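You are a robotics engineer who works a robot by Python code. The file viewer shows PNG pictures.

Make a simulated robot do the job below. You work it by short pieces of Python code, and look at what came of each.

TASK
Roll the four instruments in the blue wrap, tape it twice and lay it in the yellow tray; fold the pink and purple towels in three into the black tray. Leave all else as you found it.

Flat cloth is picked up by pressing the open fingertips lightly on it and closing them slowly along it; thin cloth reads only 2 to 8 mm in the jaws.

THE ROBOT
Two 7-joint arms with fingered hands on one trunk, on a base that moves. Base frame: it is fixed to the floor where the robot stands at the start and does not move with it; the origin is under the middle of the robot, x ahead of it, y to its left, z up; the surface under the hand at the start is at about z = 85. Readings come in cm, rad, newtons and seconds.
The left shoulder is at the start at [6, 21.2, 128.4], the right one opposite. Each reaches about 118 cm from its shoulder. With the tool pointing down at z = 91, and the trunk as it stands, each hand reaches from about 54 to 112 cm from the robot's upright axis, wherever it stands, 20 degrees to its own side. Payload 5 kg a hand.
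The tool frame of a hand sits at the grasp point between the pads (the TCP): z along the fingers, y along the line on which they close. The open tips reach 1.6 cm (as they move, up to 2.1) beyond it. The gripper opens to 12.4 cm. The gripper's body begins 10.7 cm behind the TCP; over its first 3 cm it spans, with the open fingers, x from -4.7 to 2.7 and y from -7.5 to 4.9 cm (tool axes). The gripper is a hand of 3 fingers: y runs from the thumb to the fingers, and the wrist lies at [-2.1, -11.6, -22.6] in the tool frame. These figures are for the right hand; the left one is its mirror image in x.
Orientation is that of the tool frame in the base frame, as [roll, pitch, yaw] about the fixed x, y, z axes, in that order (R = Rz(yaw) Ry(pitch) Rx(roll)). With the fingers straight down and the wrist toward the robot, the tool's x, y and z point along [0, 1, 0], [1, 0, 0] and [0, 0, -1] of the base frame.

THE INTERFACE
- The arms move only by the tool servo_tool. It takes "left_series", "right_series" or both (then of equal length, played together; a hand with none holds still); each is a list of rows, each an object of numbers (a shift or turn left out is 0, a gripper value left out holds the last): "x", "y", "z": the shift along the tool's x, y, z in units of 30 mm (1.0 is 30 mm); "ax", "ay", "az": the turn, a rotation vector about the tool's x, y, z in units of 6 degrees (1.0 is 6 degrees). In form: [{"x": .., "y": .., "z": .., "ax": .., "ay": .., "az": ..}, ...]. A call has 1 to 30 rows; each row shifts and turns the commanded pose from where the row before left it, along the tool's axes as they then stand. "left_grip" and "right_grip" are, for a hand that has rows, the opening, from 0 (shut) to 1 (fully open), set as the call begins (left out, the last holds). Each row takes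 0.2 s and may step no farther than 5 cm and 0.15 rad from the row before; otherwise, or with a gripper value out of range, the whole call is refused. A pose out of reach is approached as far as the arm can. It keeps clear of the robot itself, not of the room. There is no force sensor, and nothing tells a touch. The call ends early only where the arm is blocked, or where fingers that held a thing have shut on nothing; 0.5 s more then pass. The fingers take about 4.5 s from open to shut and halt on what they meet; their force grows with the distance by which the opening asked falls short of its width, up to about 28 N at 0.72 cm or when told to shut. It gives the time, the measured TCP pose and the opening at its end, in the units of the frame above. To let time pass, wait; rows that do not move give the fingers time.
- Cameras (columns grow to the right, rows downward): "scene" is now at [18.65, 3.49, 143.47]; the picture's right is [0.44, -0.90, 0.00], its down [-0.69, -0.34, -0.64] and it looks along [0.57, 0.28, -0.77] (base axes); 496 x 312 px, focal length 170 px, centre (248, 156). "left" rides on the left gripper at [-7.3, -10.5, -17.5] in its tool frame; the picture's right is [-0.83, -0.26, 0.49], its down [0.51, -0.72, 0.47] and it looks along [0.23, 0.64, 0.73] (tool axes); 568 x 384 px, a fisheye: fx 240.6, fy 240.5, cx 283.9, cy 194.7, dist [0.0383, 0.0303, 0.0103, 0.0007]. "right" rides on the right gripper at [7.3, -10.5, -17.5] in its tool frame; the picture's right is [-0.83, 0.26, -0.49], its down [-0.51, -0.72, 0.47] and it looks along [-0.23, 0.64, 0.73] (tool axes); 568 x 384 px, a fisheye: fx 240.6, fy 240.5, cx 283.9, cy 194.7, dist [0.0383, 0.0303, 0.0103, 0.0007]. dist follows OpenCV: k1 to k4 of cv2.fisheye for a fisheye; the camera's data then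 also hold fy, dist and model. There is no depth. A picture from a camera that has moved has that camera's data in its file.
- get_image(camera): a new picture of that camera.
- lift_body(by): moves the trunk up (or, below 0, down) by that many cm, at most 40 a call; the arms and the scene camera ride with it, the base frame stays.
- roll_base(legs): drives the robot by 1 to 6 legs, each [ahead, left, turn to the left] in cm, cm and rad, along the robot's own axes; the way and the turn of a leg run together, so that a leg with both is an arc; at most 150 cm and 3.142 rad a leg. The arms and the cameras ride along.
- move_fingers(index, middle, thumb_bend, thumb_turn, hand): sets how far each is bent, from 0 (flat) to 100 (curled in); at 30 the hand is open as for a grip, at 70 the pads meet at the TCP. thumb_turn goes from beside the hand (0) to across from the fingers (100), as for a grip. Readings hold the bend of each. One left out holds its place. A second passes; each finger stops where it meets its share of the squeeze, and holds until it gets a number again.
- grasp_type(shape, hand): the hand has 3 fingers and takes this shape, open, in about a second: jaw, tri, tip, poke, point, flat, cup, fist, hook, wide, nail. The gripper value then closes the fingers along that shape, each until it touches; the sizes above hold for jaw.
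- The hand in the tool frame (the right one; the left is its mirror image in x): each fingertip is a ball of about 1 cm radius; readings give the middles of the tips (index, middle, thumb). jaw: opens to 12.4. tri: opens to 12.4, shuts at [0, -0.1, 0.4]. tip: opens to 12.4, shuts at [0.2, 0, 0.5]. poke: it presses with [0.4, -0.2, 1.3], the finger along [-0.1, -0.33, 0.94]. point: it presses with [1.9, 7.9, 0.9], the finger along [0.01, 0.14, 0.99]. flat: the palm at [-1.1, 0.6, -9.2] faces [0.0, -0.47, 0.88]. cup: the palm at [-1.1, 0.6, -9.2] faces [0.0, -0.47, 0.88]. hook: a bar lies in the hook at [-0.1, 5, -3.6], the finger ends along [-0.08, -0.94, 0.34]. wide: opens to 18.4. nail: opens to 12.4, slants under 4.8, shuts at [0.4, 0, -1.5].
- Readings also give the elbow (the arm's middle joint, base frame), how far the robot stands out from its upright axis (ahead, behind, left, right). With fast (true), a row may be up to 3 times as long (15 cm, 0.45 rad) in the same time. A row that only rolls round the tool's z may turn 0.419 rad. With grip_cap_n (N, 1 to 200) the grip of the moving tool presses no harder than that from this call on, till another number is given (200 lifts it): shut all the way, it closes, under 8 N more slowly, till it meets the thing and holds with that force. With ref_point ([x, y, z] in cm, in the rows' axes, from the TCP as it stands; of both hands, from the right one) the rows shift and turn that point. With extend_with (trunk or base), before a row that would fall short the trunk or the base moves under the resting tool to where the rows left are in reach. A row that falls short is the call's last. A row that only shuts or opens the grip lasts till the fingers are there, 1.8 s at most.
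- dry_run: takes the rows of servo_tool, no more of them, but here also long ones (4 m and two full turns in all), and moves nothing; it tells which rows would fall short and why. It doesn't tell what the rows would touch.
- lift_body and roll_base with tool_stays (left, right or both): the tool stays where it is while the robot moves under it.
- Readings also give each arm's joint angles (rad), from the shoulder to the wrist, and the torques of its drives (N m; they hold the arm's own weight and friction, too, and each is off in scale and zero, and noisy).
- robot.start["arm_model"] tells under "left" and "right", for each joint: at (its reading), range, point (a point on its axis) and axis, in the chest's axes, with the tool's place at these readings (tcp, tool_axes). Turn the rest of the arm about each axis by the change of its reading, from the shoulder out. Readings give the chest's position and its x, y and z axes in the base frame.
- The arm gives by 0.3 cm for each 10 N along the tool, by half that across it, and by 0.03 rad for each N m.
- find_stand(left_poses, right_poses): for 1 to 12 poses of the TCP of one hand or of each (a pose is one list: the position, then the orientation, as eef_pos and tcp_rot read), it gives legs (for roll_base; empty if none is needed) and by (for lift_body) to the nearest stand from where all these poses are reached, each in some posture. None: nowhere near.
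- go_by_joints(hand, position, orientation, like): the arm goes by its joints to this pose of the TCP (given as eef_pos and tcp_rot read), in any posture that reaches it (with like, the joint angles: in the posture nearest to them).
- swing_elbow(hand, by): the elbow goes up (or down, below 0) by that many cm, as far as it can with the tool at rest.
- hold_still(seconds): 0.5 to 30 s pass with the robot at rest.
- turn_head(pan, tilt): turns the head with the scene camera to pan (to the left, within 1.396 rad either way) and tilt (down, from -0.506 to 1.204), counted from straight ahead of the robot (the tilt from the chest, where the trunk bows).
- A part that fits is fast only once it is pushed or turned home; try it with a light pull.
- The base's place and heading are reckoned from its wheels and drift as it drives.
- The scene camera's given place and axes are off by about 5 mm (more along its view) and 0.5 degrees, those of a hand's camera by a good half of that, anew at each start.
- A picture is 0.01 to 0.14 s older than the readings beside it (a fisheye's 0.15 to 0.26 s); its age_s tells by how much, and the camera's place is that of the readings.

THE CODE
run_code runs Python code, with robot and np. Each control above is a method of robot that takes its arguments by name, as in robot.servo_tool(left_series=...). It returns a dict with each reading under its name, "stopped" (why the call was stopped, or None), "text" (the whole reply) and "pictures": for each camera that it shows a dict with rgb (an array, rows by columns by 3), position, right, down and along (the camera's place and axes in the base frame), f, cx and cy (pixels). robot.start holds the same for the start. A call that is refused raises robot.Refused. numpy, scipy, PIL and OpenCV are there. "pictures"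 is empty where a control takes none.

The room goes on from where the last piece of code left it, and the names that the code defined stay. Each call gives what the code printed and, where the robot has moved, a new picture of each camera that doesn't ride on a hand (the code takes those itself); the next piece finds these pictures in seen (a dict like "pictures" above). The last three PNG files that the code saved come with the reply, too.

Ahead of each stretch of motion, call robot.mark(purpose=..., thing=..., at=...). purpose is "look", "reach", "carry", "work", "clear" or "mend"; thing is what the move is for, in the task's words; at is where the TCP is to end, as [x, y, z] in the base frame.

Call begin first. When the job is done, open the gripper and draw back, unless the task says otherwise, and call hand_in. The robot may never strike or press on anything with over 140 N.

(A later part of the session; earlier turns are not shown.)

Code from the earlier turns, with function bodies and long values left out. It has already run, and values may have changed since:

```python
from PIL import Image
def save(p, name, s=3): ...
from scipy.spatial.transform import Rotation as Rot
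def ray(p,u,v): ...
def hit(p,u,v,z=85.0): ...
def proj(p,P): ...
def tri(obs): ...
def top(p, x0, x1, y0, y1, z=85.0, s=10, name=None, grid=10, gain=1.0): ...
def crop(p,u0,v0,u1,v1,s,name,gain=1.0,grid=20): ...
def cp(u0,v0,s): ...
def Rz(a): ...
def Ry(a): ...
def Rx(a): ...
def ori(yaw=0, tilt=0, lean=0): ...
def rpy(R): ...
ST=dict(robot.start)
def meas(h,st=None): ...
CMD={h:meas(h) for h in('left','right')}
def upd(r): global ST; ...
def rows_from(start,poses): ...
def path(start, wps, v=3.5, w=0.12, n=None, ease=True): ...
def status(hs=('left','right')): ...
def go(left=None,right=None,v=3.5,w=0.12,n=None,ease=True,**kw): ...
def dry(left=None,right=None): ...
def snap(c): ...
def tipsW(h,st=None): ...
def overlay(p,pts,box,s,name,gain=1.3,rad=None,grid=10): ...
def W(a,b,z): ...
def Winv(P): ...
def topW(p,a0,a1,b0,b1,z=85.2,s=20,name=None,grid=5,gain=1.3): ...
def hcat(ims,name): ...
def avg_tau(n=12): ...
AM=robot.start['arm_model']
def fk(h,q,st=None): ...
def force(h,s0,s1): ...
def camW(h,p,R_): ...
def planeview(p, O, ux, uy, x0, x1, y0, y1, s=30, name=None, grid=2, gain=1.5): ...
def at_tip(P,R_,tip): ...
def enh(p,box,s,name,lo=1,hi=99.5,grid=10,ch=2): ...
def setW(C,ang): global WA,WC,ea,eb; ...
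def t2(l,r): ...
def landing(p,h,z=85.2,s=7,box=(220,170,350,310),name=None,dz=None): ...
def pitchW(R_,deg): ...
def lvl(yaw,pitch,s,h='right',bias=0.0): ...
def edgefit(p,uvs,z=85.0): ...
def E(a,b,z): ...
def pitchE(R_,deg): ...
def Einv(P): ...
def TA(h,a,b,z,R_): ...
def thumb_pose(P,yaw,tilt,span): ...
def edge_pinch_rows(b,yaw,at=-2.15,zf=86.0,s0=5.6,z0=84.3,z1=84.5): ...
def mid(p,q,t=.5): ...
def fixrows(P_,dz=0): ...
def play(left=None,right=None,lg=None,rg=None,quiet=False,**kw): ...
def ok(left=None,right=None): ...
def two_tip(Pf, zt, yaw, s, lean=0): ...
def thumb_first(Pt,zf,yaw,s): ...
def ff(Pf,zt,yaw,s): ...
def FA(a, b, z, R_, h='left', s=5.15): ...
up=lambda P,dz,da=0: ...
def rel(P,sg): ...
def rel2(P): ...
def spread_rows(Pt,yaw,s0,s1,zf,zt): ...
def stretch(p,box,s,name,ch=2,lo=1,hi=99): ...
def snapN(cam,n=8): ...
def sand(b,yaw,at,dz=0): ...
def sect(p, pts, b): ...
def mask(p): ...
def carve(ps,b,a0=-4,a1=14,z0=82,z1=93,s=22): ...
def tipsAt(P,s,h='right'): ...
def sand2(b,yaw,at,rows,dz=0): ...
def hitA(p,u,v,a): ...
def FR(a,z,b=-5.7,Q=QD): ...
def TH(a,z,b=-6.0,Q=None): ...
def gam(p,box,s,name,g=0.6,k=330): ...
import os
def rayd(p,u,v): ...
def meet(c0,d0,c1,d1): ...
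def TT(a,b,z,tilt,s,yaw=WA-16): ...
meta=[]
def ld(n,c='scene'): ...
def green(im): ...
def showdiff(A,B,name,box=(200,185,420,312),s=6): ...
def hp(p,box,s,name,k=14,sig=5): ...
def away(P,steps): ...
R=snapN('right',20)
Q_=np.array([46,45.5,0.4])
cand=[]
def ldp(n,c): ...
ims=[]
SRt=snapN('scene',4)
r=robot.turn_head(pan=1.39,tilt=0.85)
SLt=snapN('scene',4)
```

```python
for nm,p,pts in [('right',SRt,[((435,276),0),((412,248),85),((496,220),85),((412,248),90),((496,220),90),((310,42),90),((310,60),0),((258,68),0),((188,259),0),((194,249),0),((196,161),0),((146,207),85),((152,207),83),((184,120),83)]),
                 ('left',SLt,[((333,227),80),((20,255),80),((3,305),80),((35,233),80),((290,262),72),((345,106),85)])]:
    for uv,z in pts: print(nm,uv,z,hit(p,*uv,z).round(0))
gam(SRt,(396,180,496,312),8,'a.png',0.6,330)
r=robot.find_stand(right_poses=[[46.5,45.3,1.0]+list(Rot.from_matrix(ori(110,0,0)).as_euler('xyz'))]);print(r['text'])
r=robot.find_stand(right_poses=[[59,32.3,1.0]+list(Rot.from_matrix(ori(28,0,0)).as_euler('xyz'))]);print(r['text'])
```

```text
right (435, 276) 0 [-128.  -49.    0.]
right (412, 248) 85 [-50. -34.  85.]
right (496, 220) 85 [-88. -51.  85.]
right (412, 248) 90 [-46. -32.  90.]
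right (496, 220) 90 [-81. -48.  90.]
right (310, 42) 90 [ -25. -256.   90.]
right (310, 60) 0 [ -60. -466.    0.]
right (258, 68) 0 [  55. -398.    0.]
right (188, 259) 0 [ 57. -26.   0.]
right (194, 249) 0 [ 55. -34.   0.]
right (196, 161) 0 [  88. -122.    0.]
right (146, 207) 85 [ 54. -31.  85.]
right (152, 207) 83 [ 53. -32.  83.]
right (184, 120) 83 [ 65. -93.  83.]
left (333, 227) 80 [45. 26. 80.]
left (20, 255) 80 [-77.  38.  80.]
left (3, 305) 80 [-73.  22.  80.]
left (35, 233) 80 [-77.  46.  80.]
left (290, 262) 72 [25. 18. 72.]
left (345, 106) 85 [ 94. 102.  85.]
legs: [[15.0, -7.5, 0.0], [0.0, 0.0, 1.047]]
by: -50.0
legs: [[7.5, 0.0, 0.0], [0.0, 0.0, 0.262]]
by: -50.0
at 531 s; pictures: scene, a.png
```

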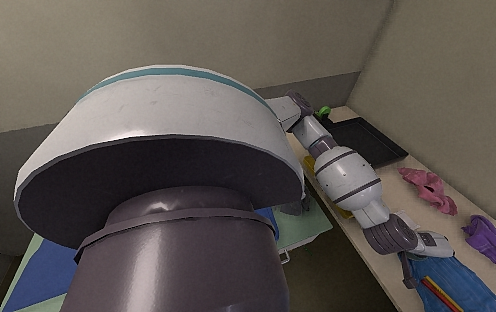

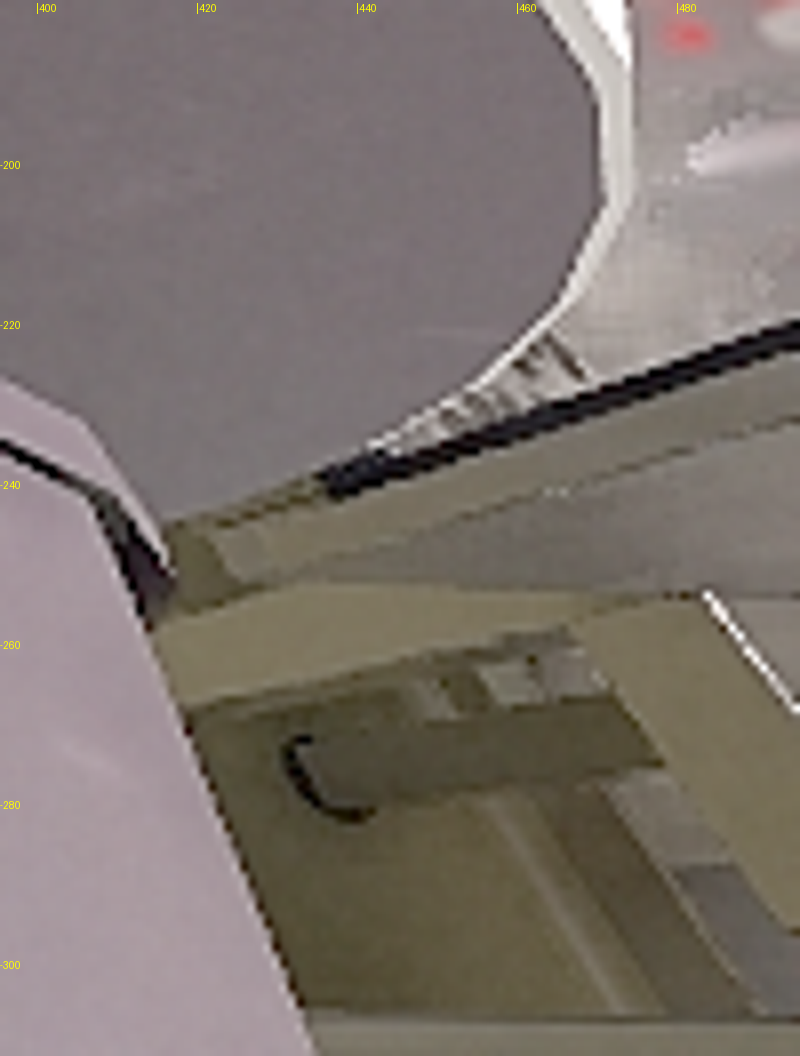

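```python
wL=[(np.array([60,18,101.]),ori(-8,25))];wR=[(np.array([60,-14,101.]),ori(20,25))]
N=8
PL=path(CMD['left'],wL,1,0.12,N);PR=path(CMD['right'],wR,1,0.12,N)
if ok(PL,PR):
    robot.mark(purpose='mend',thing='fallen instruments',at=[60,-14,101])
    r=play(PL,PR,quiet=True)
    r=robot.turn_head(pan=0,tilt=0.8);upd(r)
    r=robot.roll_base(legs=[[0,-58,0],[0,0,1.40]]);upd(r);print(r['stopped']);print(r['text'])
    CMD['left']=meas('left');CMD['right']=meas('right')
    S=snapN('scene',4);gam(S,(0,0,496,312),2,'gS.png',0.75,330)
```

```text
stopped in leg 2: the robot was blocked (the scanner: something stands in an arm's way); the commanded pose is now the measured one
time: 547.6
left_eef_pos: [-4.5, 5.68, 101.09]
left_tcp_rot: [2.707, -0.003, 2.778]
left_gripper_width: 2.74
left_shape: tip
left_bend: [60.0, 93.0, 61.0, 100.0]
left_fingertips: [[-0.24, 2.29, 0.51], [1.29, -0.39, -5.68], [0.03, -2.47, 0.39]]
left_joint angles: [1.274, 1.108, -1.602, 2.297, 0.014, -1.063, 1.51]
left_joint torques: [25.75, 9.85, 16.45, 5.48, -1.23, 0.13, 0.28]
left_elbow: [-56.01, -20.51, 126.31]
right_eef_pos: [26.64, -1.32, 100.87]
right_tcp_rot: [2.709, 0.0, -3.014]
right_gripper_width: 2.89
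right_shape: jaw
right_bend: [61.0, 61.0, 61.0, 100.0]
right_fingertips: [[0.87, 2.3, 0.55], [-1.65, 2.37, 0.4], [-0.04, -2.54, 0.37]]
right_joint angles: [1.456, 1.086, -1.801, 2.262, 0.012, -0.857, 1.508]
right_joint torques: [29.5, 4.85, 16.85, 7.28, -1.8, 0.24, 0.4]
right_elbow: [65.69, -45.5, 129.59]
trunk travel left (down, up): [-55.5, 0.9]
robot x, y, heading: [-0.28, -56.88, 1.348]
stands out: [66.0, 26.0, 70.0, 70.0]
chest position: [-0.41, -57.58, 137.49]
chest axes: [[0.2164, 0.964, -0.1544], [-0.9757, 0.219, 0.0], [0.0338, 0.1507, 0.988]]
head pan, tilt: [0.0, 0.801]
stopped in leg 2: the robot was blocked (the scanner: something stands in an arm's way); the commanded pose is now the measured one
at 548 s; pictures: scene, gS.png
```

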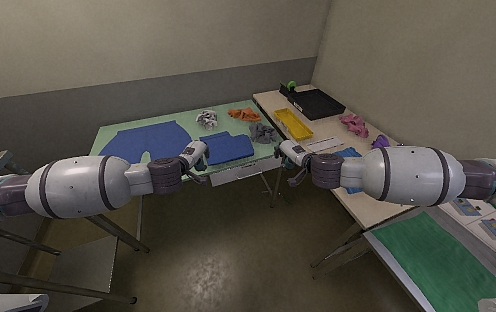

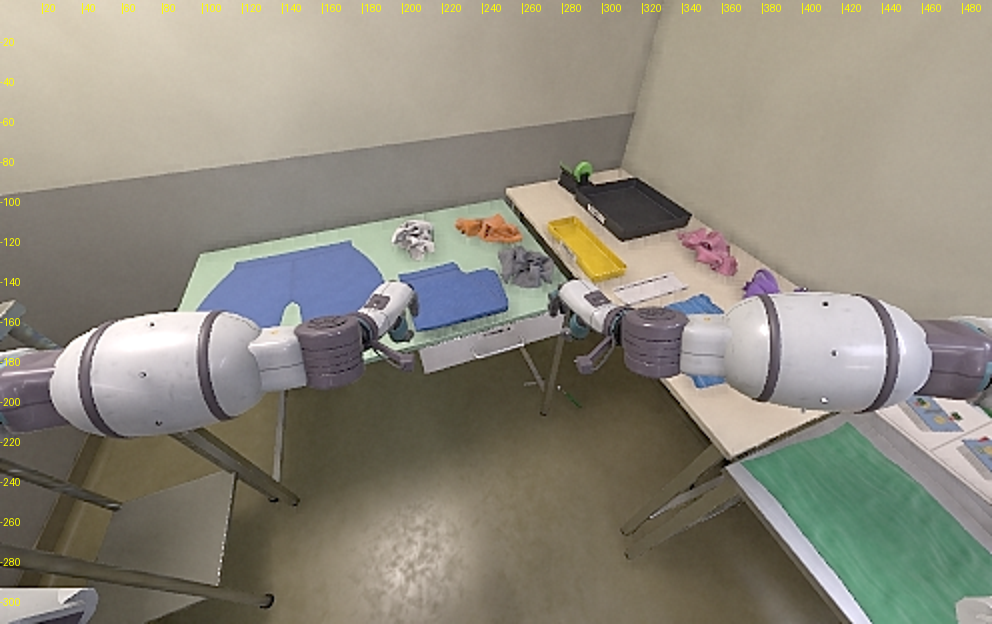

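```python
for nm,uv,z in [('green table L leg',(137.5,249.5),0),('green R leg',(272.5,207),0),('shelf post A',(148.5,251.5),0),('shelf post B',(135,300.5),0),('table leg',(312.5,266),0),('neigh leg',(315,278),0),
                ('green inst',(290,203.5),0.5),('green inst2',(281,195),0.5),('steel?',(262,192),0.5),('steel?',(269,190.5),0.5),('green top FR',(281,151),80),('green top RR',(252,100),80),('green top RL',(100,127),80),
                ('apron bottom',(212.5,186.5),66),('apron bottom R',(281,166),66),('handle',(249,179),72),('table corner',(362.5,229.5),85),('table FL',(253.5,94),85)]:
    print(nm,hit(S,*uv,z).round(1))
print([hit(S,*uv,z).round(1) for uv in[(212.5,186.5),(281,166)] for z in (64,68,70)])
S=snapN('scene',12);gam(S,(200,140,320,230),9,'a.png',0.6,400)
```

```text
green table L leg [-77.1  16.1   0. ]
green R leg [43.2 27.8  0. ]
shelf post A [-68.   12.5   0. ]
shelf post B [-71.6 -18.    0. ]
table leg [ 57.9 -26.    0. ]
neigh leg [ 56.1 -33.4   0. ]
green inst [61.2 27.4  0.5]
green inst2 [55.8 38.4  0.5]
steel? [37.7 46.1  0.5]
steel? [45.4 46.2  0.5]
green top FR [39.1 24.9 80. ]
green top RR [36.7 92.1 80. ]
green top RL [-80.3  77.2  80. ]
apron bottom [-5.9 17.7 66. ]
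apron bottom R [40.9 24.2 66. ]
handle [16.2 14.  72. ]
table corner [ 52.6 -29.3  85. ]
table FL [38.2 93.  85. ]
[array([-6.1, 19.1, 64. ]), array([-5.7, 16.3, 68. ]), array([-5.5, 14.8, 70. ]), array([41.8, 25.8, 64. ]), array([40.1, 22.6, 68. ]), array([39.2, 21.1, 70. ])]
at 548 s; pictures: a.png
```

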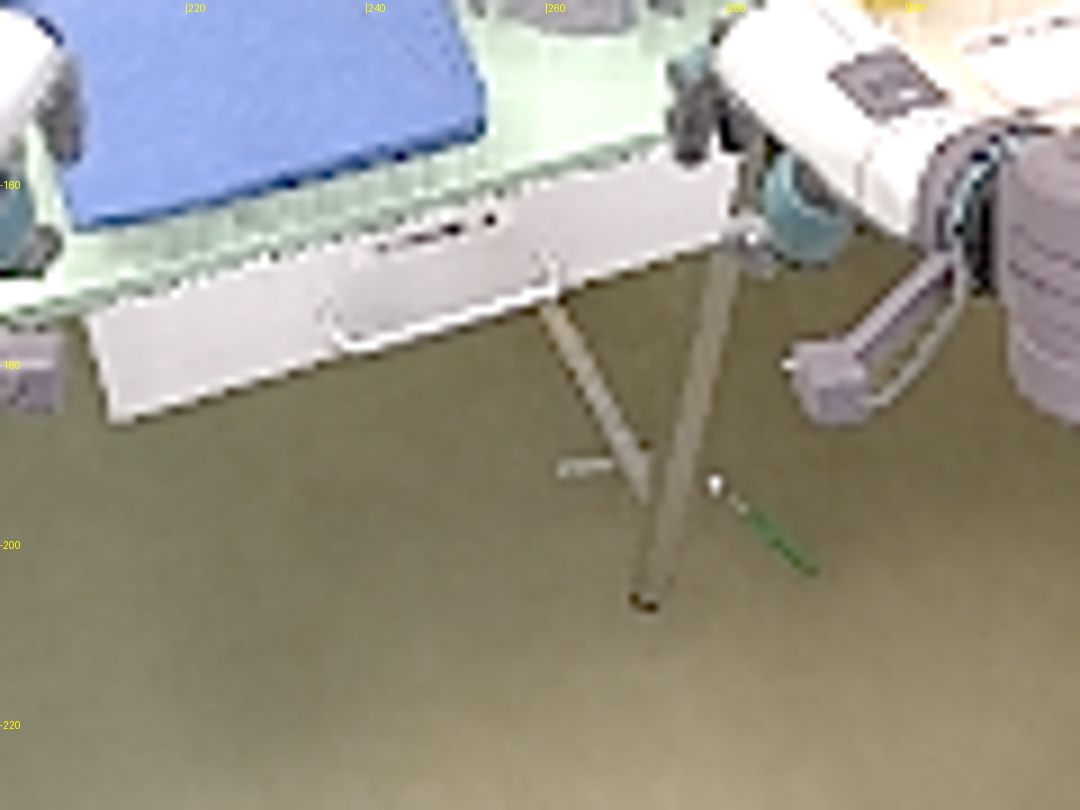

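```python
from scipy.optimize import least_squares
def lims(h): r=np.array(AM[h]['range']);return r[:,0]+0.06,r[:,1]-0.06
def ik(h,p,Q,q0,st=None,pref=None,wp=0.02,extra=None):
    lo,hi=lims(h);pref=np.array(q0 if pref is None else pref)
    def f(q):
        t,Rt,pts,ax=fk(h,q,st)
        r=[(t-p),Rot.from_matrix(Rt@Q.T).as_rotvec()*25,(q-pref)*wp]
        if extra: r.append(extra(q,t,Rt,pts))
        return np.concatenate(r)
    s=least_squares(f,np.clip(q0,lo+1e-3,hi-1e-3),bounds=(lo,hi))
    t,Rt,pts,ax=fk(h,s.x,st)
    return s.x,np.linalg.norm(t-p),Rot.from_matrix(Rt@Q.T).magnitude(),pts
def base():
    x,y,hd=ST['robot x, y, heading'];return x,y,hd
def RB(f,l,z,b=None):
    x,y,hd=b or base();return np.array([x+f*np.cos(hd)-l*np.sin(hd),y+f*np.sin(hd)+l*np.cos(hd),z])
def toB(P,b=None):
    x,y,hd=b or base();d=np.asarray(P)[...,:2]-[x,y]
    return np.concatenate([d@np.array([[np.cos(hd),-np.sin(hd)],[np.sin(hd),np.cos(hd)]]),np.asarray(P)[...,2:]],-1)
hd=np.degrees(base()[2])
for tilt in (50,70):
  for h,sg in (('left',1),('right',-1)):
    q,e,a,pts=ik(h,RB(60,20*sg,103),ori(hd,tilt),ST[h+'_joint angles'],pref=[0.4,0.2,-0.3,1.8,0,0,0],wp=0.0,extra=lambda q,t,Rt,pts:np.array([0.05*(abs(toB(pts[3])[1])-28)]))
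    print(tilt,h,q.round(2),round(e,2),round(a,3),'elbow',toB(pts[3]).round(0),'wrist',toB(pts[5]).round(0))
# rail height
o=np.array(S['position']);d=rayd(S,271.5,194);t=np.linalg.norm(np.array([42.9,30])-o[:2])/np.linalg.norm(d[:2]);print('rail',o+t*d)
for z in (15,18,21):print(hit(S,260.5,174,z),hit(S,271.5,194,z))
```

```text
50 left [-0.04  0.15 -0.06  2.3  -0.14 -0.59  0.25] 0.0 0.0 elbow [-5. 28. 90.] wrist [ 35.  22. 109.]
50 right [ 1.81  0.86 -2.51  2.3  -0.54 -1.59  2.23] 0.08 0.003 elbow [ 34. -56. 137.] wrist [ 35. -22. 109.]
70 left [ 1.64  0.78 -2.51  2.15 -0.89 -1.87  2.26] 0.07 0.003 elbow [ 36.  53. 131.] wrist [ 35.  22. 100.]
70 right [ 1.64  0.78 -2.51  2.15 -0.9  -1.87  2.26] 0.07 0.003 elbow [ 36. -53. 131.] wrist [ 35. -22. 100.]
rail [41.17724592 30.90630569 19.57210758]
[38.790033   58.52930447 15.        ] [42.49515979 33.48262613 15.        ]
[38.00531056 56.29784135 18.        ] [41.63040726 31.79216693 18.        ]
[37.22058813 54.06637822 21.        ] [40.76565472 30.10170772 21.        ]
at 548 s; pictures: none, as the robot has not moved
```

```python
gam(S,(0,140,160,312),6,'a.png',0.6,380)
for uv in [(48,296),(46,304),(30,312),(0,294)]: print(uv,[hit(S,*uv,z).round(0) for z in (80,90,100)])
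qT={}
for h,sg in (('left',1),('right',-1)):
    q,e,a,pts=ik(h,RB(62,18*sg,103),ori(hd,55),[-0.04,0.15,-0.06,2.3,-0.14,-0.59,0.25],wp=0.01);qT[h]=q
    q0=np.array(ST[h+'_joint angles']);print(h,q.round(2),e)
    for t in np.linspace(0,1,6):
        tc,Rt,pts,ax=fk(h,q0+(q-q0)*t);print('  elbow',pts[3].round(0),'wrist',pts[5].round(0),'tcp',tc.round(0))
```

```text
(48, 296) [array([-62., -24.,  80.]), array([-53., -27.,  90.]), array([-45., -30., 100.])]
(46, 304) [array([-61., -26.,  80.]), array([-53., -29.,  90.]), array([-44., -31., 100.])]
(30, 312) [array([-65., -28.,  80.]), array([-56., -30.,  90.]), array([-47., -32., 100.])]
(0, 294) [array([-78., -20.,  80.]), array([-67., -23.,  90.]), array([-56., -27., 100.])]
left [-0.03  0.08 -0.07  2.23 -0.2  -0.45  0.24] 5.946543681646821e-07
  elbow [-56. -20. 126.] wrist [-14. -12. 117.] tcp [ -4.   6. 101.]
  elbow [-50. -19. 117.] wrist [ -6. -14. 117.] tcp [ 10.   2. 104.]
  elbow [-43. -22. 106.] wrist [ -1. -15. 118.] tcp [ 18.   0. 109.]
  elbow [-37. -30.  97.] wrist [ -1. -15. 117.] tcp [ 18.   2. 114.]
  elbow [-31. -42.  91.] wrist [ -4. -14. 114.] tcp [ 11.   6. 112.]
  elbow [-25. -55.  90.] wrist [-12. -16. 106.] tcp [ -4.   8. 103.]
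right [-0.03  0.08 -0.07  2.23 -0.2  -0.45  0.24] 5.949340143900054e-07
  elbow [ 66. -46. 130.] wrist [ 31. -21. 116.] tcp [ 27.  -1. 101.]
  elbow [ 61. -40. 120.] wrist [ 22. -19. 117.] tcp [ 11.   1. 105.]
  elbow [ 54. -40. 108.] wrist [ 16. -18. 118.] tcp [  2.   2. 111.]
  elbow [ 44. -45.  98.] wrist [ 16. -18. 118.] tcp [  3.   4. 116.]
  elbow [ 34. -55.  91.] wrist [ 20. -19. 115.] tcp [ 14.   5. 114.]
  elbow [ 23. -66.  90.] wrist [ 28. -25. 106.] tcp [ 31.  -0. 103.]
at 548 s; pictures: a.png
```

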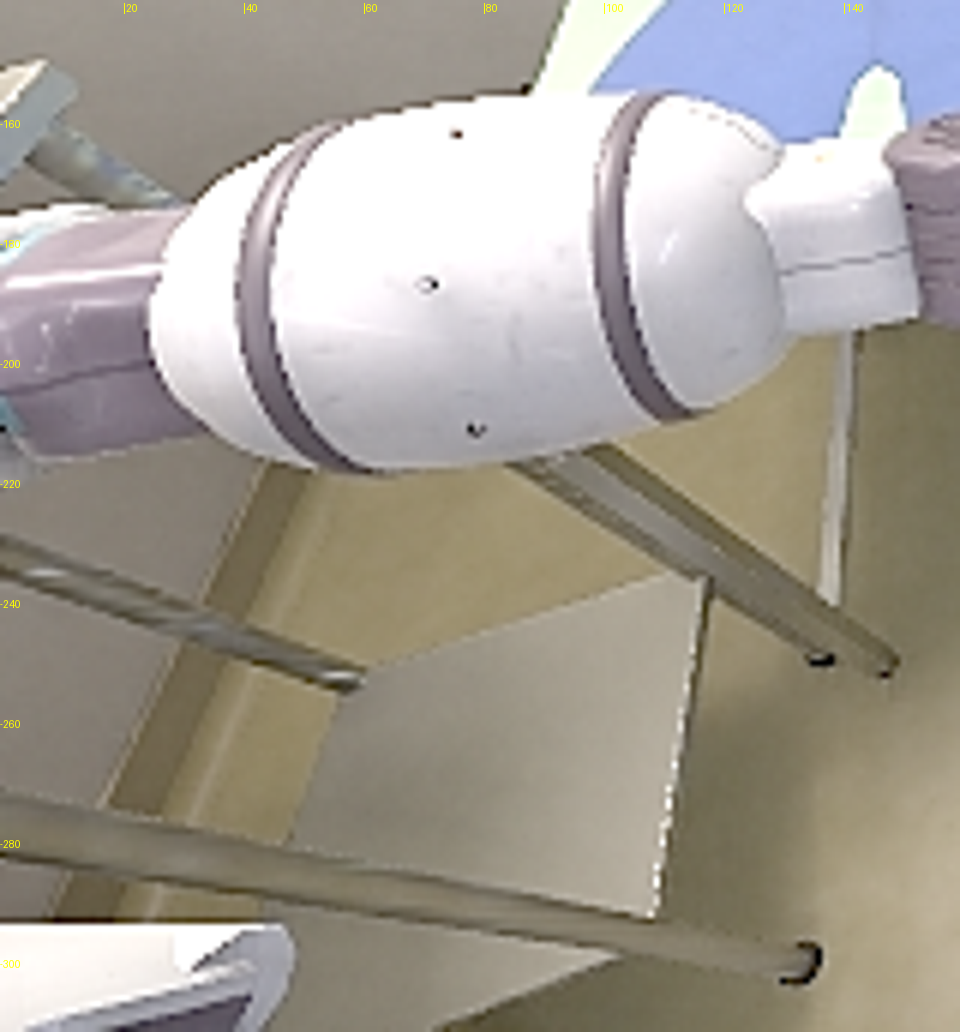

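```python
wL=[(RB(63,18,103),ori(hd,52))];wR=[(RB(63,-18,103),ori(hd,52))]
N=7
PL=path(CMD['left'],wL,1,0.12,N);PR=path(CMD['right'],wR,1,0.12,N)
if ok(PL,PR):
    robot.mark(purpose='mend',thing='fallen instruments',at=list(map(float,wR[-1][0])))
    r=play(PL,PR,quiet=True)
    for h in('left','right'):
        r=robot.swing_elbow(hand=h,by=-45);upd(r);print(r['stopped'],ST[h+'_joint angles'],toB(np.array(ST[h+'_elbow'])).round(0))
    print(ST['stands out'])
```

```text
Traceback (most recent call last):
  File "code235", line 8, in <module>
    r=robot.swing_elbow(hand=h,by=-45);upd(r);print(r['stopped'],ST[h+'_joint angles'],toB(np.array(ST[h+'_elbow'])).round(0))
Refused: -45 is not a number from -40 to 40
at 550 s; pictures: scene
```

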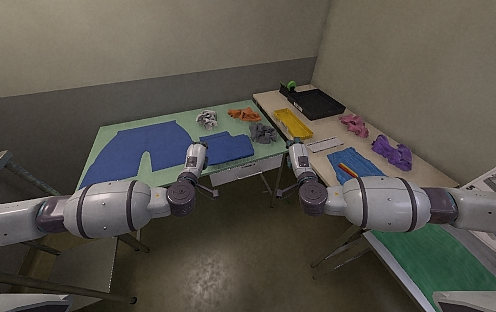

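```python
for h in('left','right'):
    print(h,toB(np.array(ST[h+'_elbow'])).round(0))
    r=robot.swing_elbow(hand=h,by=-min(40,ST[h+'_elbow'][2]-89.5));upd(r);print(r['stopped'],ST[h+'_joint angles'],toB(np.array(ST[h+'_elbow'])).round(0))
print(ST['stands out'])
```

```text
left [ 23.  60. 120.]
stopped (left hand): the arm was blocked; the commanded pose is now the measured one [0.901, 1.016, -1.389, 2.232, -0.689, -1.223, 1.721] [ 21.  60. 117.]
right [ 25. -60. 122.]
None [0.023, 0.182, -0.134, 2.231, -0.305, -0.56, 0.429] [ -2. -29.  90.]
[66.0, 26.0, 68.0, 36.0]
at 555 s; pictures: scene
```

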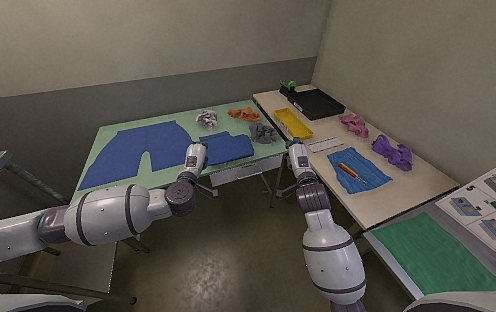

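```python
status(('left',))
robot.mark(purpose='look',thing='left elbow',at=list(map(float,CMD['right'][0])))
r=robot.turn_head(pan=1.15,tilt=0.35);upd(r)
S=snapN('scene',4);gam(S,(0,0,496,312),2,'gS.png',0.75,330)
print(proj(S,np.array(ST['left_elbow'])))
```

```text
left t 555.1 pos [ -3.94   8.53 103.07] err [-0.03 -0.01  0.07] rot err [-0.5  0.2 -0. ] w 2.73 tips [[-0.24, 2.29, 0.51], [1.29, -0.39, -5.68], [0.03, -2.47, 0.39]] 
   q [0.902, 1.016, -1.389, 2.232, -0.689, -1.223, 1.721] tau [23.57, 15.14, 14.75, 8.7, -1.51, -0.44, 0.29] elbow [-54.2, -23.4, 116.8] bend [60.0, 93.0, 61.0, 100.0]
[222.65275519 212.08031104]
at 557 s; pictures: scene, gS.png
```

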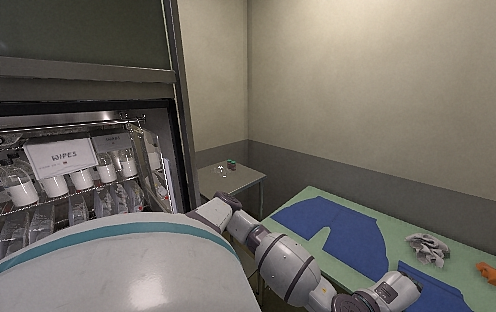

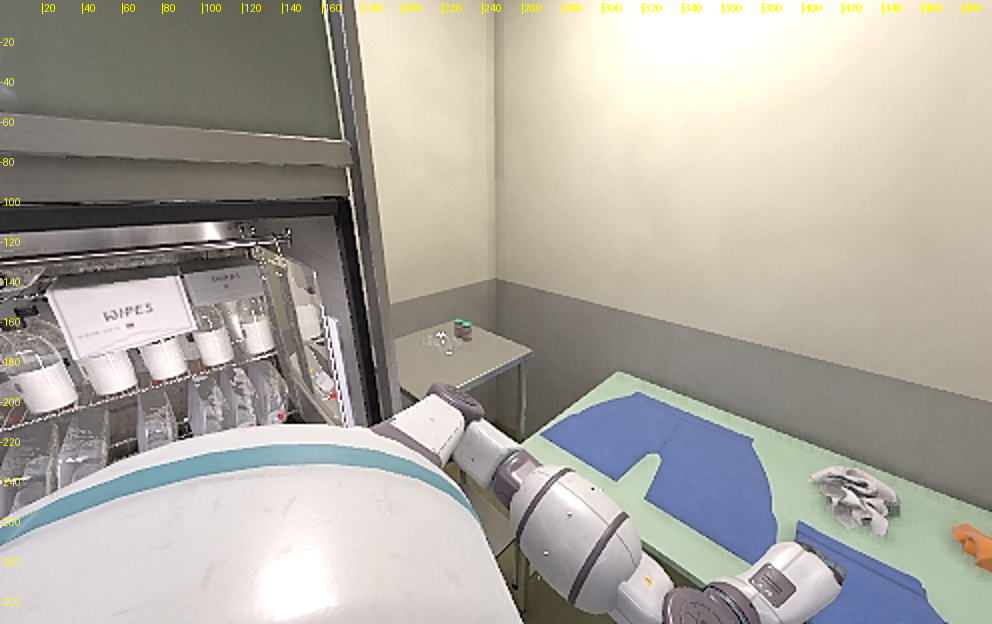

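```python
robot.mark(purpose='mend',thing='fallen instruments',at=[44,12,103])
r=robot.roll_base(legs=[[13,-10,0]]);upd(r);print(r['stopped'],base())
CMD['left']=meas('left');CMD['right']=meas('right')
if not r['stopped']:
    r=robot.swing_elbow(hand='left',by=-(ST['left_elbow'][2]-89.5));upd(r);print(r['stopped'],ST['left_joint angles'],toB(np.array(ST['left_elbow'])).round(0))
    r=robot.turn_head(pan=0,tilt=0.7);upd(r)
print(ST['stands out'])
```

```text
None (12.57, -45.94, 1.348)
None [0.026, 0.175, -0.129, 2.232, -0.269, -0.576, 0.386] [-2. 29. 90.]
[66.0, 26.0, 36.0, 36.0]
at 564 s; pictures: scene
```

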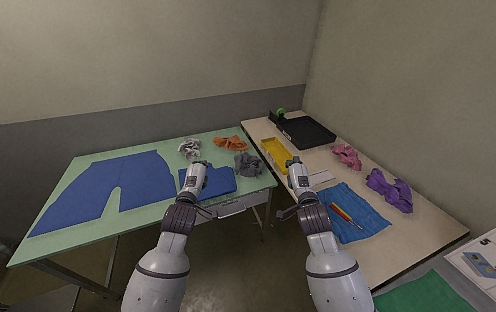

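```python
TR=[(np.array(toB(np.array(ST['chest position']))),np.degrees(np.arcsin(-ST['chest axes'][0][2])))]
r=robot.roll_base(legs=[[-24,0,0]]);upd(r);print(r['stopped'],base())
def rep():
    c=toB(np.array(ST['chest position']));bow=np.degrees(np.arctan2(-ST['chest axes'][0][2],ST['chest axes'][2][2]))
    print('chest',c.round(1),'bow',round(bow,1),'out',ST['stands out'],'travel',ST['trunk travel left (down, up)'],'base',base())
    for h in('left','right'):print('  ',h,'tcp',np.round(ST[h+'_eef_pos'],1),'elbow',np.round(ST[h+'_elbow'],0),'q',ST[h+'_joint angles'])
    TR.append((c,bow));CMD['left']=meas('left');CMD['right']=meas('right')
if not r['stopped']:
    r=robot.lift_body(by=-25);upd(r);print(r['stopped']);rep()
```

```text
None (6.79, -69.08, 1.342)
None
chest [ 7.500e+00 -1.000e-01  1.126e+02] bow 34.7 out [66.0, 29.0, 31.0, 31.0] travel [-30.5, 25.9] base (6.78, -69.09, 1.342)
   left tcp [ 3.6 -4.  78.1] elbow [-17. -66.  65.] q [0.29, 0.07, -0.065, 2.398, -0.155, -0.546, 0.18]
   right tcp [ 38.6 -12.2  78.2] elbow [ 30. -77.  65.] q [0.281, 0.066, -0.063, 2.393, -0.175, -0.517, 0.199]
at 570 s; pictures: scene
```

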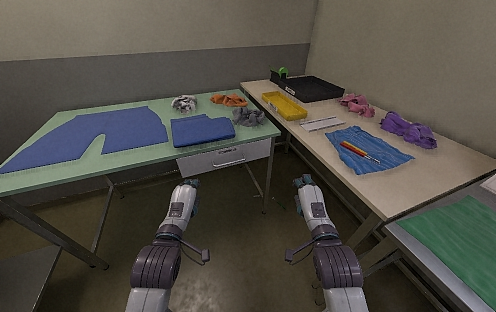

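```python
r=robot.lift_body(by=-28);upd(r);print(r['stopped']);rep()
S=snapN('scene',10);gam(S,(0,0,496,312),2,'gS.png',0.6,380);print(S['position'])
```

```text
None
chest [15.3 -0.1 84.3] bow 47.6 out [67.0, 30.0, 31.0, 31.0] travel [-2.5, 53.9] base (6.78, -69.1, 1.342)
   left tcp [ 3.8 -3.4 48.7] elbow [-17. -66.  39.] q [0.342, 0.066, -0.063, 2.505, -0.171, -0.511, 0.182]
   right tcp [ 38.8 -11.7  49.4] elbow [ 29. -78.  39.] q [0.333, 0.061, -0.061, 2.51, -0.187, -0.482, 0.195]
[ 14.79 -35.07  96.09]
at 574 s; pictures: scene, gS.png
```

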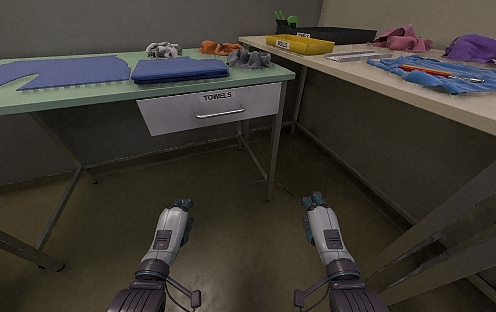

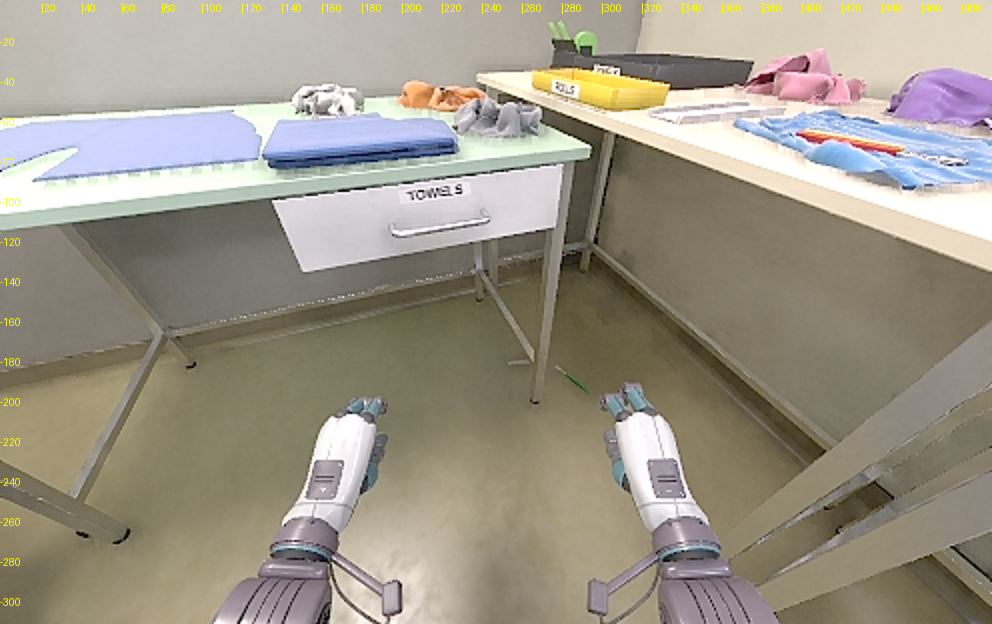

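```python
for nm,uv in [('leg',(267.5,201)),('G end',(294,196)),('G neck',(283,187)),('G head',(279,184)),('T near',(254.5,181.3)),('T',(264,181)),('tleg',(367,283))]:print(nm,hit(S,*uv,0.4).round(1))
STc=dict(ST);bc=base();cB=toB(np.array(ST['chest position']));RcB=Rz(-np.degrees(bc[2]))@np.array(ST['chest axes']).T
def stAt(b):
    return {'chest position':RB(cB[0],cB[1],cB[2],b),'chest axes':(Rz(np.degrees(b[2]))@RcB).T}
def box(o,ang,lo,hi): return (np.array([o[0],o[1],0.]),Rz(ang),np.array(lo,float),np.array(hi,float))
GO=(43,28.3)
BOX={'gtop':box(GO,5.5,(-128,-4.5,77),(4,68,87)),'gdrawer':box(GO,5.5,(-50,-3.5,63),(-1,50,78)),'ghandle':box(GO,5.5,(-38,-8.5,68),(-14,0,74)),
 'gleg':box(GO,5.5,(-1.7,-1.7,0),(1.7,1.7,78)),'grail':box(GO,5.5,(-1.4,0,17),(1.4,62,21)),
 'top':box((51.3,-6),8.5,(-0.8,-22.5,82.6),(58,100,88)),'tleg':box((57.9,-26),8.5,(-2,-2,0),(2,2,83)),'trail':box((57.9,-26),8.5,(0,-1.5,16),(55,1.5,22)),
 'ntop':box((56,-33.4),8.5,(-3,-90,78),(60,3,86)),'nleg':box((56,-33.4),8.5,(-2,-2,0),(2,2,80)),'cab':box((-50,-34),8.5,(-70,-200,0),(0,0,220))}
def sd(P,bx):
    o,Rm,lo,hi=bx;q=(P-o)@Rm;d=np.maximum(lo-q,q-hi)
    return np.linalg.norm(np.maximum(d,0),axis=-1)+np.minimum(d.max(-1),0)
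HS=np.array([[0,0,-2.5,2.5],[0.3,3,-6.5,3.2],[0,-4.5,-6,2.8],[-1,0.5,-11.5,4.6],[-1,-5,-12,4],[-1.5,-6,-16,4.5],[7.3,-10.5,-17.5,3.3],[4,-10,-19,3]])
def spheres(h,q,st):
    t,Rt,pts,ax=fk(h,q,st);sg=1 if h=='right' else -1
    H=np.c_[t+(HS[:,:3]*[sg,1,1])@Rt.T,HS[:,3]]
    A_=[np.r_[pts[1]+(pts[3]-pts[1])*s,r] for s,r in((0,10),(.25,8),(.5,7),(.75,6.5),(1,6.5))]
    F_=[np.r_[pts[3]+(pts[5]-pts[3])*s,r] for s,r in((.2,6),(.4,7),(.55,7.5),(.7,7),(.85,5),(1,5.8))]+[np.r_[pts[6],5.5]]
    return np.vstack([A_,F_,H]),t,Rt
def bodyS(b): return np.array([np.r_[RB(12,0,80,b),19],np.r_[RB(30,0,98,b),13],np.r_[RB(17,22,83,b),11],np.r_[RB(17,-22,83,b),11],np.r_[RB(25,13,35,b),11],np.r_[RB(25,-13,35,b),11],np.r_[RB(-10,0,60,b),22]])
def clr(Sp): return np.array([sd(Sp[:,:3],bx)-Sp[:,3] for bx in BOX.values()])
def worst(Sp):
    c=clr(Sp);i=np.unravel_index(c.argmin(),c.shape);return round(float(c.min()),1),list(BOX)[i[0]],int(i[1])
def search(h,tip,yaw0,dyaw,seeds,fixb=None,want=5):
    lo,hi=lims(h);lo=lo+0.1;hi=hi-0.1;out=[]
    for b0,q0 in seeds:
        def unp(x): return (fixb if fixb is not None else (x[7],x[8],x[9]))
        def f(x):
            b=unp(x);st=stAt(b);Sp,t,Rt=spheres(h,x[:7],st);Q=ori(x[10],x[11],x[12])
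            c=clr(Sp);cb=clr(bodyS(b))
            return np.r_[(t+Rt@[0,0,0.5]-tip)*3,Rot.from_matrix(Rt@Q.T).as_rotvec()*80,np.maximum(0,want-c).ravel()*0.6,np.maximum(0,8-cb).ravel()*0.6,(x[10]-yaw0)*0.03,x[11]*0.2,x[12]*0.04,max(0,0.7-x[3])*8]
        x0=np.r_[np.clip(q0,lo+.01,hi-.01),b0,yaw0,0,0]
        s=least_squares(f,x0,bounds=(np.r_[lo,-40,-90,-1,yaw0-dyaw,-6,-25],np.r_[hi,40,10,2.5,yaw0+dyaw,6,25]),x_scale=np.r_[np.ones(7),30,30,1,50,50,50],max_nfev=60)
        b=unp(s.x);Sp,t,Rt=spheres(h,s.x[:7],stAt(b))
        out.append((s.cost,s.x,b));print(h,'cost',round(s.cost,2),'b',np.round(b,2),'q',s.x[:7].round(2),'ytl',s.x[10:].round(0),'arm',worst(Sp),'body',worst(bodyS(b)),'elbow',Sp[4,:3].round(0))
    return min(out,key=lambda o:o[0])
q0=[1.3,0.1,0,0.8,0,-0.3,0]
oT=search('right',np.array([47.5,45.5,1]),83,35,[((15,-25,1.2),q0),((5,-15,0.9),q0),((20,-25,1.6),q0)])
oGl=search('left',np.array([59,32.3,1]),28,28,[((15,-25,0.9),q0),((10,-15,0.3),q0)])
oGr=search('right',np.array([59,32.3,1]),28,28,[((15,-25,0.9),q0),((10,-15,0.5),q0)])
```

```text
leg [42.6 27.4  0.4]
G end [61.5 27.2  0.4]
G neck [57.1 36.2  0.4]
G head [55.4 39.5  0.4]
T near [38.6 46.1  0.4]
T [45.5 44.8  0.4]
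tleg [ 73.5 -25.8   0.4]
right cost 0.8 b [  6.78 -25.62   1.28] q [ 1.22  0.27 -0.25  0.81  1.22 -0.98 -0.89] ytl [108.  -0.  25.] arm (4.6, 'grail', 18) body (8.0, 'top', 3) elbow [49.  1. 41.]
right cost 0.8 b [  6.44 -25.11   1.23] q [ 1.26  0.27 -0.38  0.78  1.29 -0.94 -0.88] ytl [108.  -0.  25.] arm (4.6, 'grail', 18) body (8.0, 'top', 3) elbow [50.  1. 42.]
right cost 0.8 b [  7.14 -26.58   1.31] q [ 1.22  0.28 -0.21  0.8   1.21 -0.98 -0.89] ytl [108.  -0.  25.] arm (4.6, 'grail', 18) body (8.0, 'top', 3) elbow [49.  1. 41.]
left cost 0.34 b [  8.51 -47.46   0.73] q [ 1.23  0.04 -0.09  0.88 -0.38 -0.68  0.26] ytl [44. -0. 16.] arm (4.8, 'gleg', 10) body (8.1, 'nleg', 5) elbow [22. -5. 40.]
left cost 0.34 b [  3.75 -46.83   0.59] q [ 1.23  0.03  0.16  0.87 -0.45 -0.66  0.19] ytl [44. -0. 16.] arm (4.8, 'gleg', 10) body (13.0, 'nleg', 5) elbow [23. -6. 40.]
right cost 0.64 b [  6.53 -41.67   1.06] q [ 1.19  0.06 -0.21  0.9   0.33 -0.52  0.33] ytl [49. -1. 23.] arm (4.7, 'gleg', 18) body (8.3, 'ntop', 3) elbow [ 45. -21.  39.]
right cost 0.64 b [ -0.98 -28.68   0.78] q [ 1.18  0.04 -0.39  0.93  0.51 -0.56  0.12] ytl [49. -1. 23.] arm (4.7, 'gleg', 18) body (9.2, 'gtop', 2) elbow [ 40. -19.  39.]
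at 574 s; pictures: none, as the robot has not moved
```

```python
for fb in [(7,-26,1.25),(9,-30,1.1),(10,-32,1.2)]:
    search('left',np.array([59.3,31.7,1]),28,28,[(fb,q0)],fixb=fb)
    search('right',np.array([47.5,45.5,1]),83,35,[(fb,q0)],fixb=fb)
```

```text
left cost 36.96 b [  7.   -26.     1.25] q [ 1.5  -0.22 -1.2   0.52  1.18 -0.62 -0.4 ] ytl [ 19.  -6. -18.] arm (-2.6, 'gleg', 8) body (7.7, 'top', 3) elbow [14. 20. 47.]
right cost 0.82 b [  7.   -26.     1.25] q [ 1.27  0.29 -0.42  0.77  1.33 -0.92 -0.88] ytl [108.  -0.  25.] arm (4.6, 'grail', 18) body (7.7, 'top', 3) elbow [51.  1. 42.]
left cost 31.75 b [  9.  -30.    1.1] q [ 1.55 -0.02 -1.21  0.58  1.44 -0.69 -0.61] ytl [ 11.  -6. -18.] arm (-2.1, 'gleg', 8) body (5.8, 'top', 3) elbow [16. 21. 48.]
right cost 3.22 b [  9.  -30.    1.1] q [ 1.41  0.1  -0.58  0.58  1.33 -0.76 -0.8 ] ytl [99.  0. 25.] arm (3.1, 'grail', 18) body (5.8, 'top', 3) elbow [51. -1. 45.]
left cost 39.89 b [ 10.  -32.    1.2] q [ 1.61 -0.1  -1.46  0.52  1.58 -0.56 -0.47] ytl [ 20.  -6. -17.] arm (-3.2, 'gleg', 8) body (5.4, 'top', 3) elbow [16. 19. 50.]
right cost 3.3 b [ 10.  -32.    1.2] q [ 1.4   0.17 -0.54  0.6   1.37 -0.76 -0.81] ytl [100.   0.  25.] arm (3.4, 'grail', 18) body (5.4, 'top', 3) elbow [52. -0. 44.]
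at 574 s; pictures: none, as the robot has not moved
```

```python
hd=np.degrees(base()[2])
wL=[(RB(52,22,30),ori(hd-5,15))];wR=[(RB(50,-23,27),ori(hd+12,12))]
N=10
PL=path(CMD['left'],wL,1,0.12,N);PR=path(CMD['right'],wR,1,0.12,N)
def chk(hs=('left','right')):
    for h in hs:
        Sp,t,Rt=spheres(h,np.array(ST[h+'_joint angles']),ST);print(h,'clear',worst(Sp),'elbow',np.round(ST[h+'_elbow']),'q',ST[h+'_joint angles'])
if ok(PL,PR):
    robot.mark(purpose='mend',thing='fallen steel instrument',at=[47.5,45.5,1])
    for h in('left','right'): r=robot.grasp_type(shape='nail',hand=h);upd(r)
    r=play(PL,PR,lg=0.24,rg=0.24,grip_cap_n=12)
    chk()
    b2=(7,-26.5,1.28)
    for h in('left','right'):
        for t in (0.25,0.5,0.75,1):
            b=tuple(np.array(base())*(1-t)+np.array(b2)*t);print(h,t,worst(spheres(h,np.array(ST[h+'_joint angles']),stAt(b))[0]),worst(bodyS(b)))
```

```text
left t 578.8 pos [ -2.87 -13.58  29.92] err [-0.02 -0.11 -0.08] rot err [-0.1 -0.1  0. ] w 2.95 tips [[-0.42, 2.32, -1.51], [1.33, -0.38, -5.79], [-0.36, -2.63, -1.7]] 
   q [0.194, 0.394, -0.059, 2.428, 0.023, -0.857, 0.33] tau [-2.65, 9.45, 4.24, 14.81, -0.19, 1.47, 0.25] elbow [-32.99, -66.79, 45.1] bend [72.0, 93.0, 50.0, 100.0]
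right t 578.8 pos [ 40.43 -25.71  26.9 ] err [-0.09 -0.09 -0.1 ] rot err [ 0.  -0.  -0.3] w 3.11 tips [[0.44, 2.57, -1.54], [-1.21, -0.42, -5.7], [0.33, -2.74, -1.57]] 
   q [0.161, 0.527, -0.072, 2.379, 0.126, -0.782, 0.307] tau [-4.0, 7.19, 5.54, 21.63, -0.25, 0.84, 0.49] elbow [49.3, -85.49, 48.11] bend [71.0, 93.0, 50.0, 100.0]
left clear (5.5, 'cab', 4) elbow [-33. -67.  45.] q [0.194, 0.394, -0.059, 2.428, 0.023, -0.857, 0.33]
right clear (6.7, 'nleg', 11) elbow [ 49. -85.  48.] q [0.161, 0.527, -0.072, 2.379, 0.126, -0.782, 0.307]
left 0.25 (7.2, 'cab', 4) (11.5, 'ntop', 3)
left 0.5 (9.0, 'cab', 4) (9.8, 'ntop', 3)
left 0.75 (10.8, 'cab', 4) (9.3, 'ntop', 3)
left 1 (9.4, 'gdrawer', 10) (7.9, 'top', 3)
right 0.25 (5.3, 'nleg', 10) (11.5, 'ntop', 3)
right 0.5 (2.3, 'nleg', 8) (9.8, 'ntop', 3)
right 0.75 (0.4, 'nleg', 7) (9.3, 'ntop', 3)
right 1 (0.9, 'nleg', 5) (7.9, 'top', 3)
at 579 s; pictures: scene
```

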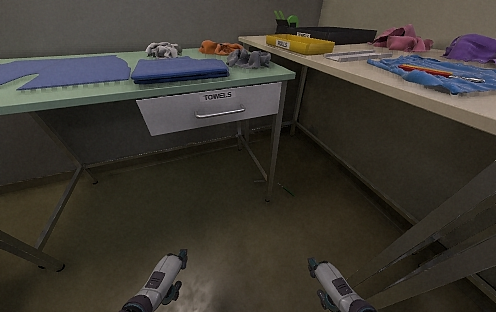

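```python
q,e,a,pts=ik('right',*CMD['right'],ST['right_joint angles'],wp=0.0,extra=lambda q,t,Rt,pts:np.array([0.3*(toB(pts[3])[1]+31)]))
print(q.round(2),toB(pts[3]).round(1),toB(np.array(ST['right_elbow'])))
dz=pts[3][2]-ST['right_elbow'][2]
r=robot.swing_elbow(hand='right',by=float(dz));upd(r);print(r['stopped'],toB(np.array(ST['right_elbow'])));chk()
def drivechk(b2):
    w=[]
    for t in np.linspace(0,1,11):
        b=tuple(np.array(base())*(1-t)+np.array(b2)*t)
        w+=[worst(spheres(h,np.array(ST[h+'_joint angles']),stAt(b))[0])+(h,round(t,1)) for h in('left','right')]+[worst(bodyS(b))+('body',round(t,1))]
    return sorted(w)[:3]
print(drivechk(b2))
```

```text
[ 0.17  0.2   0.1   2.38  0.35 -0.87 -0.17] [ -9.4 -31.   43.7] [ -6.32885278 -45.13154133  48.11      ]
None [ -9.43515283 -31.88075267  43.9       ]
left clear (5.4, 'cab', 4) elbow [-33. -67.  45.] q [0.195, 0.396, -0.059, 2.428, 0.023, -0.86, 0.33]
right clear (6.6, 'nleg', 11) elbow [ 36. -86.  44.] q [0.164, 0.216, 0.087, 2.379, 0.33, -0.86, -0.138]
[(5.3, 'nleg', 10, 'right', np.float64(0.3)), (5.4, 'cab', 4, 'left', np.float64(0.0)), (5.5, 'nleg', 10, 'right', np.float64(0.2))]
at 580 s; pictures: scene
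```

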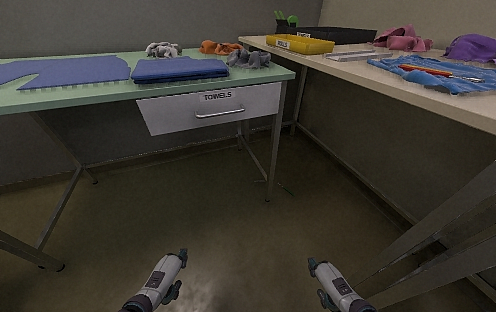

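```python
def legto(b2):
    d=toB(np.array([b2[0],b2[1],0.]));return [float(d[0]),float(d[1]),float(b2[2]-base()[2])]
l=legto(b2);print(l)
r=robot.roll_base(legs=[[l[0]*0.5,l[1]*0.5,0],[l[0]*0.5,l[1]*0.5,0],[0,0,l[2]]][0:0]+[[l[0],l[1]-l[0]*l[2]/2,l[2]]]);upd(r);print(r['stopped'],base())
CMD['left']=meas('left');CMD['right']=meas('right');chk()
L=snapN('left',8);R=snapN('right',8);S=snapN('scene',8)
gam(R,(0,0,568,384),2,'gR.png',0.6,330);gam(L,(0,0,568,384),2,'gL.png',0.6,330)
top(R,25,70,15,60,0.4,20,'tF.png',5,2.2)
```

```text
[41.52773799092574, 9.455113820416061, -0.062000000000000055]
None (6.99, -27.43, 1.278)
left clear (9.7, 'gdrawer', 10) elbow [-33. -22.  45.] q [0.194, 0.396, -0.059, 2.429, 0.023, -0.864, 0.33]
right clear (7.7, 'gleg', 13) elbow [ 35. -45.  44.] q [0.164, 0.227, 0.086, 2.379, 0.339, -0.859, -0.14]
at 583 s; pictures: scene, gR.png, gL.png, tF.png
```

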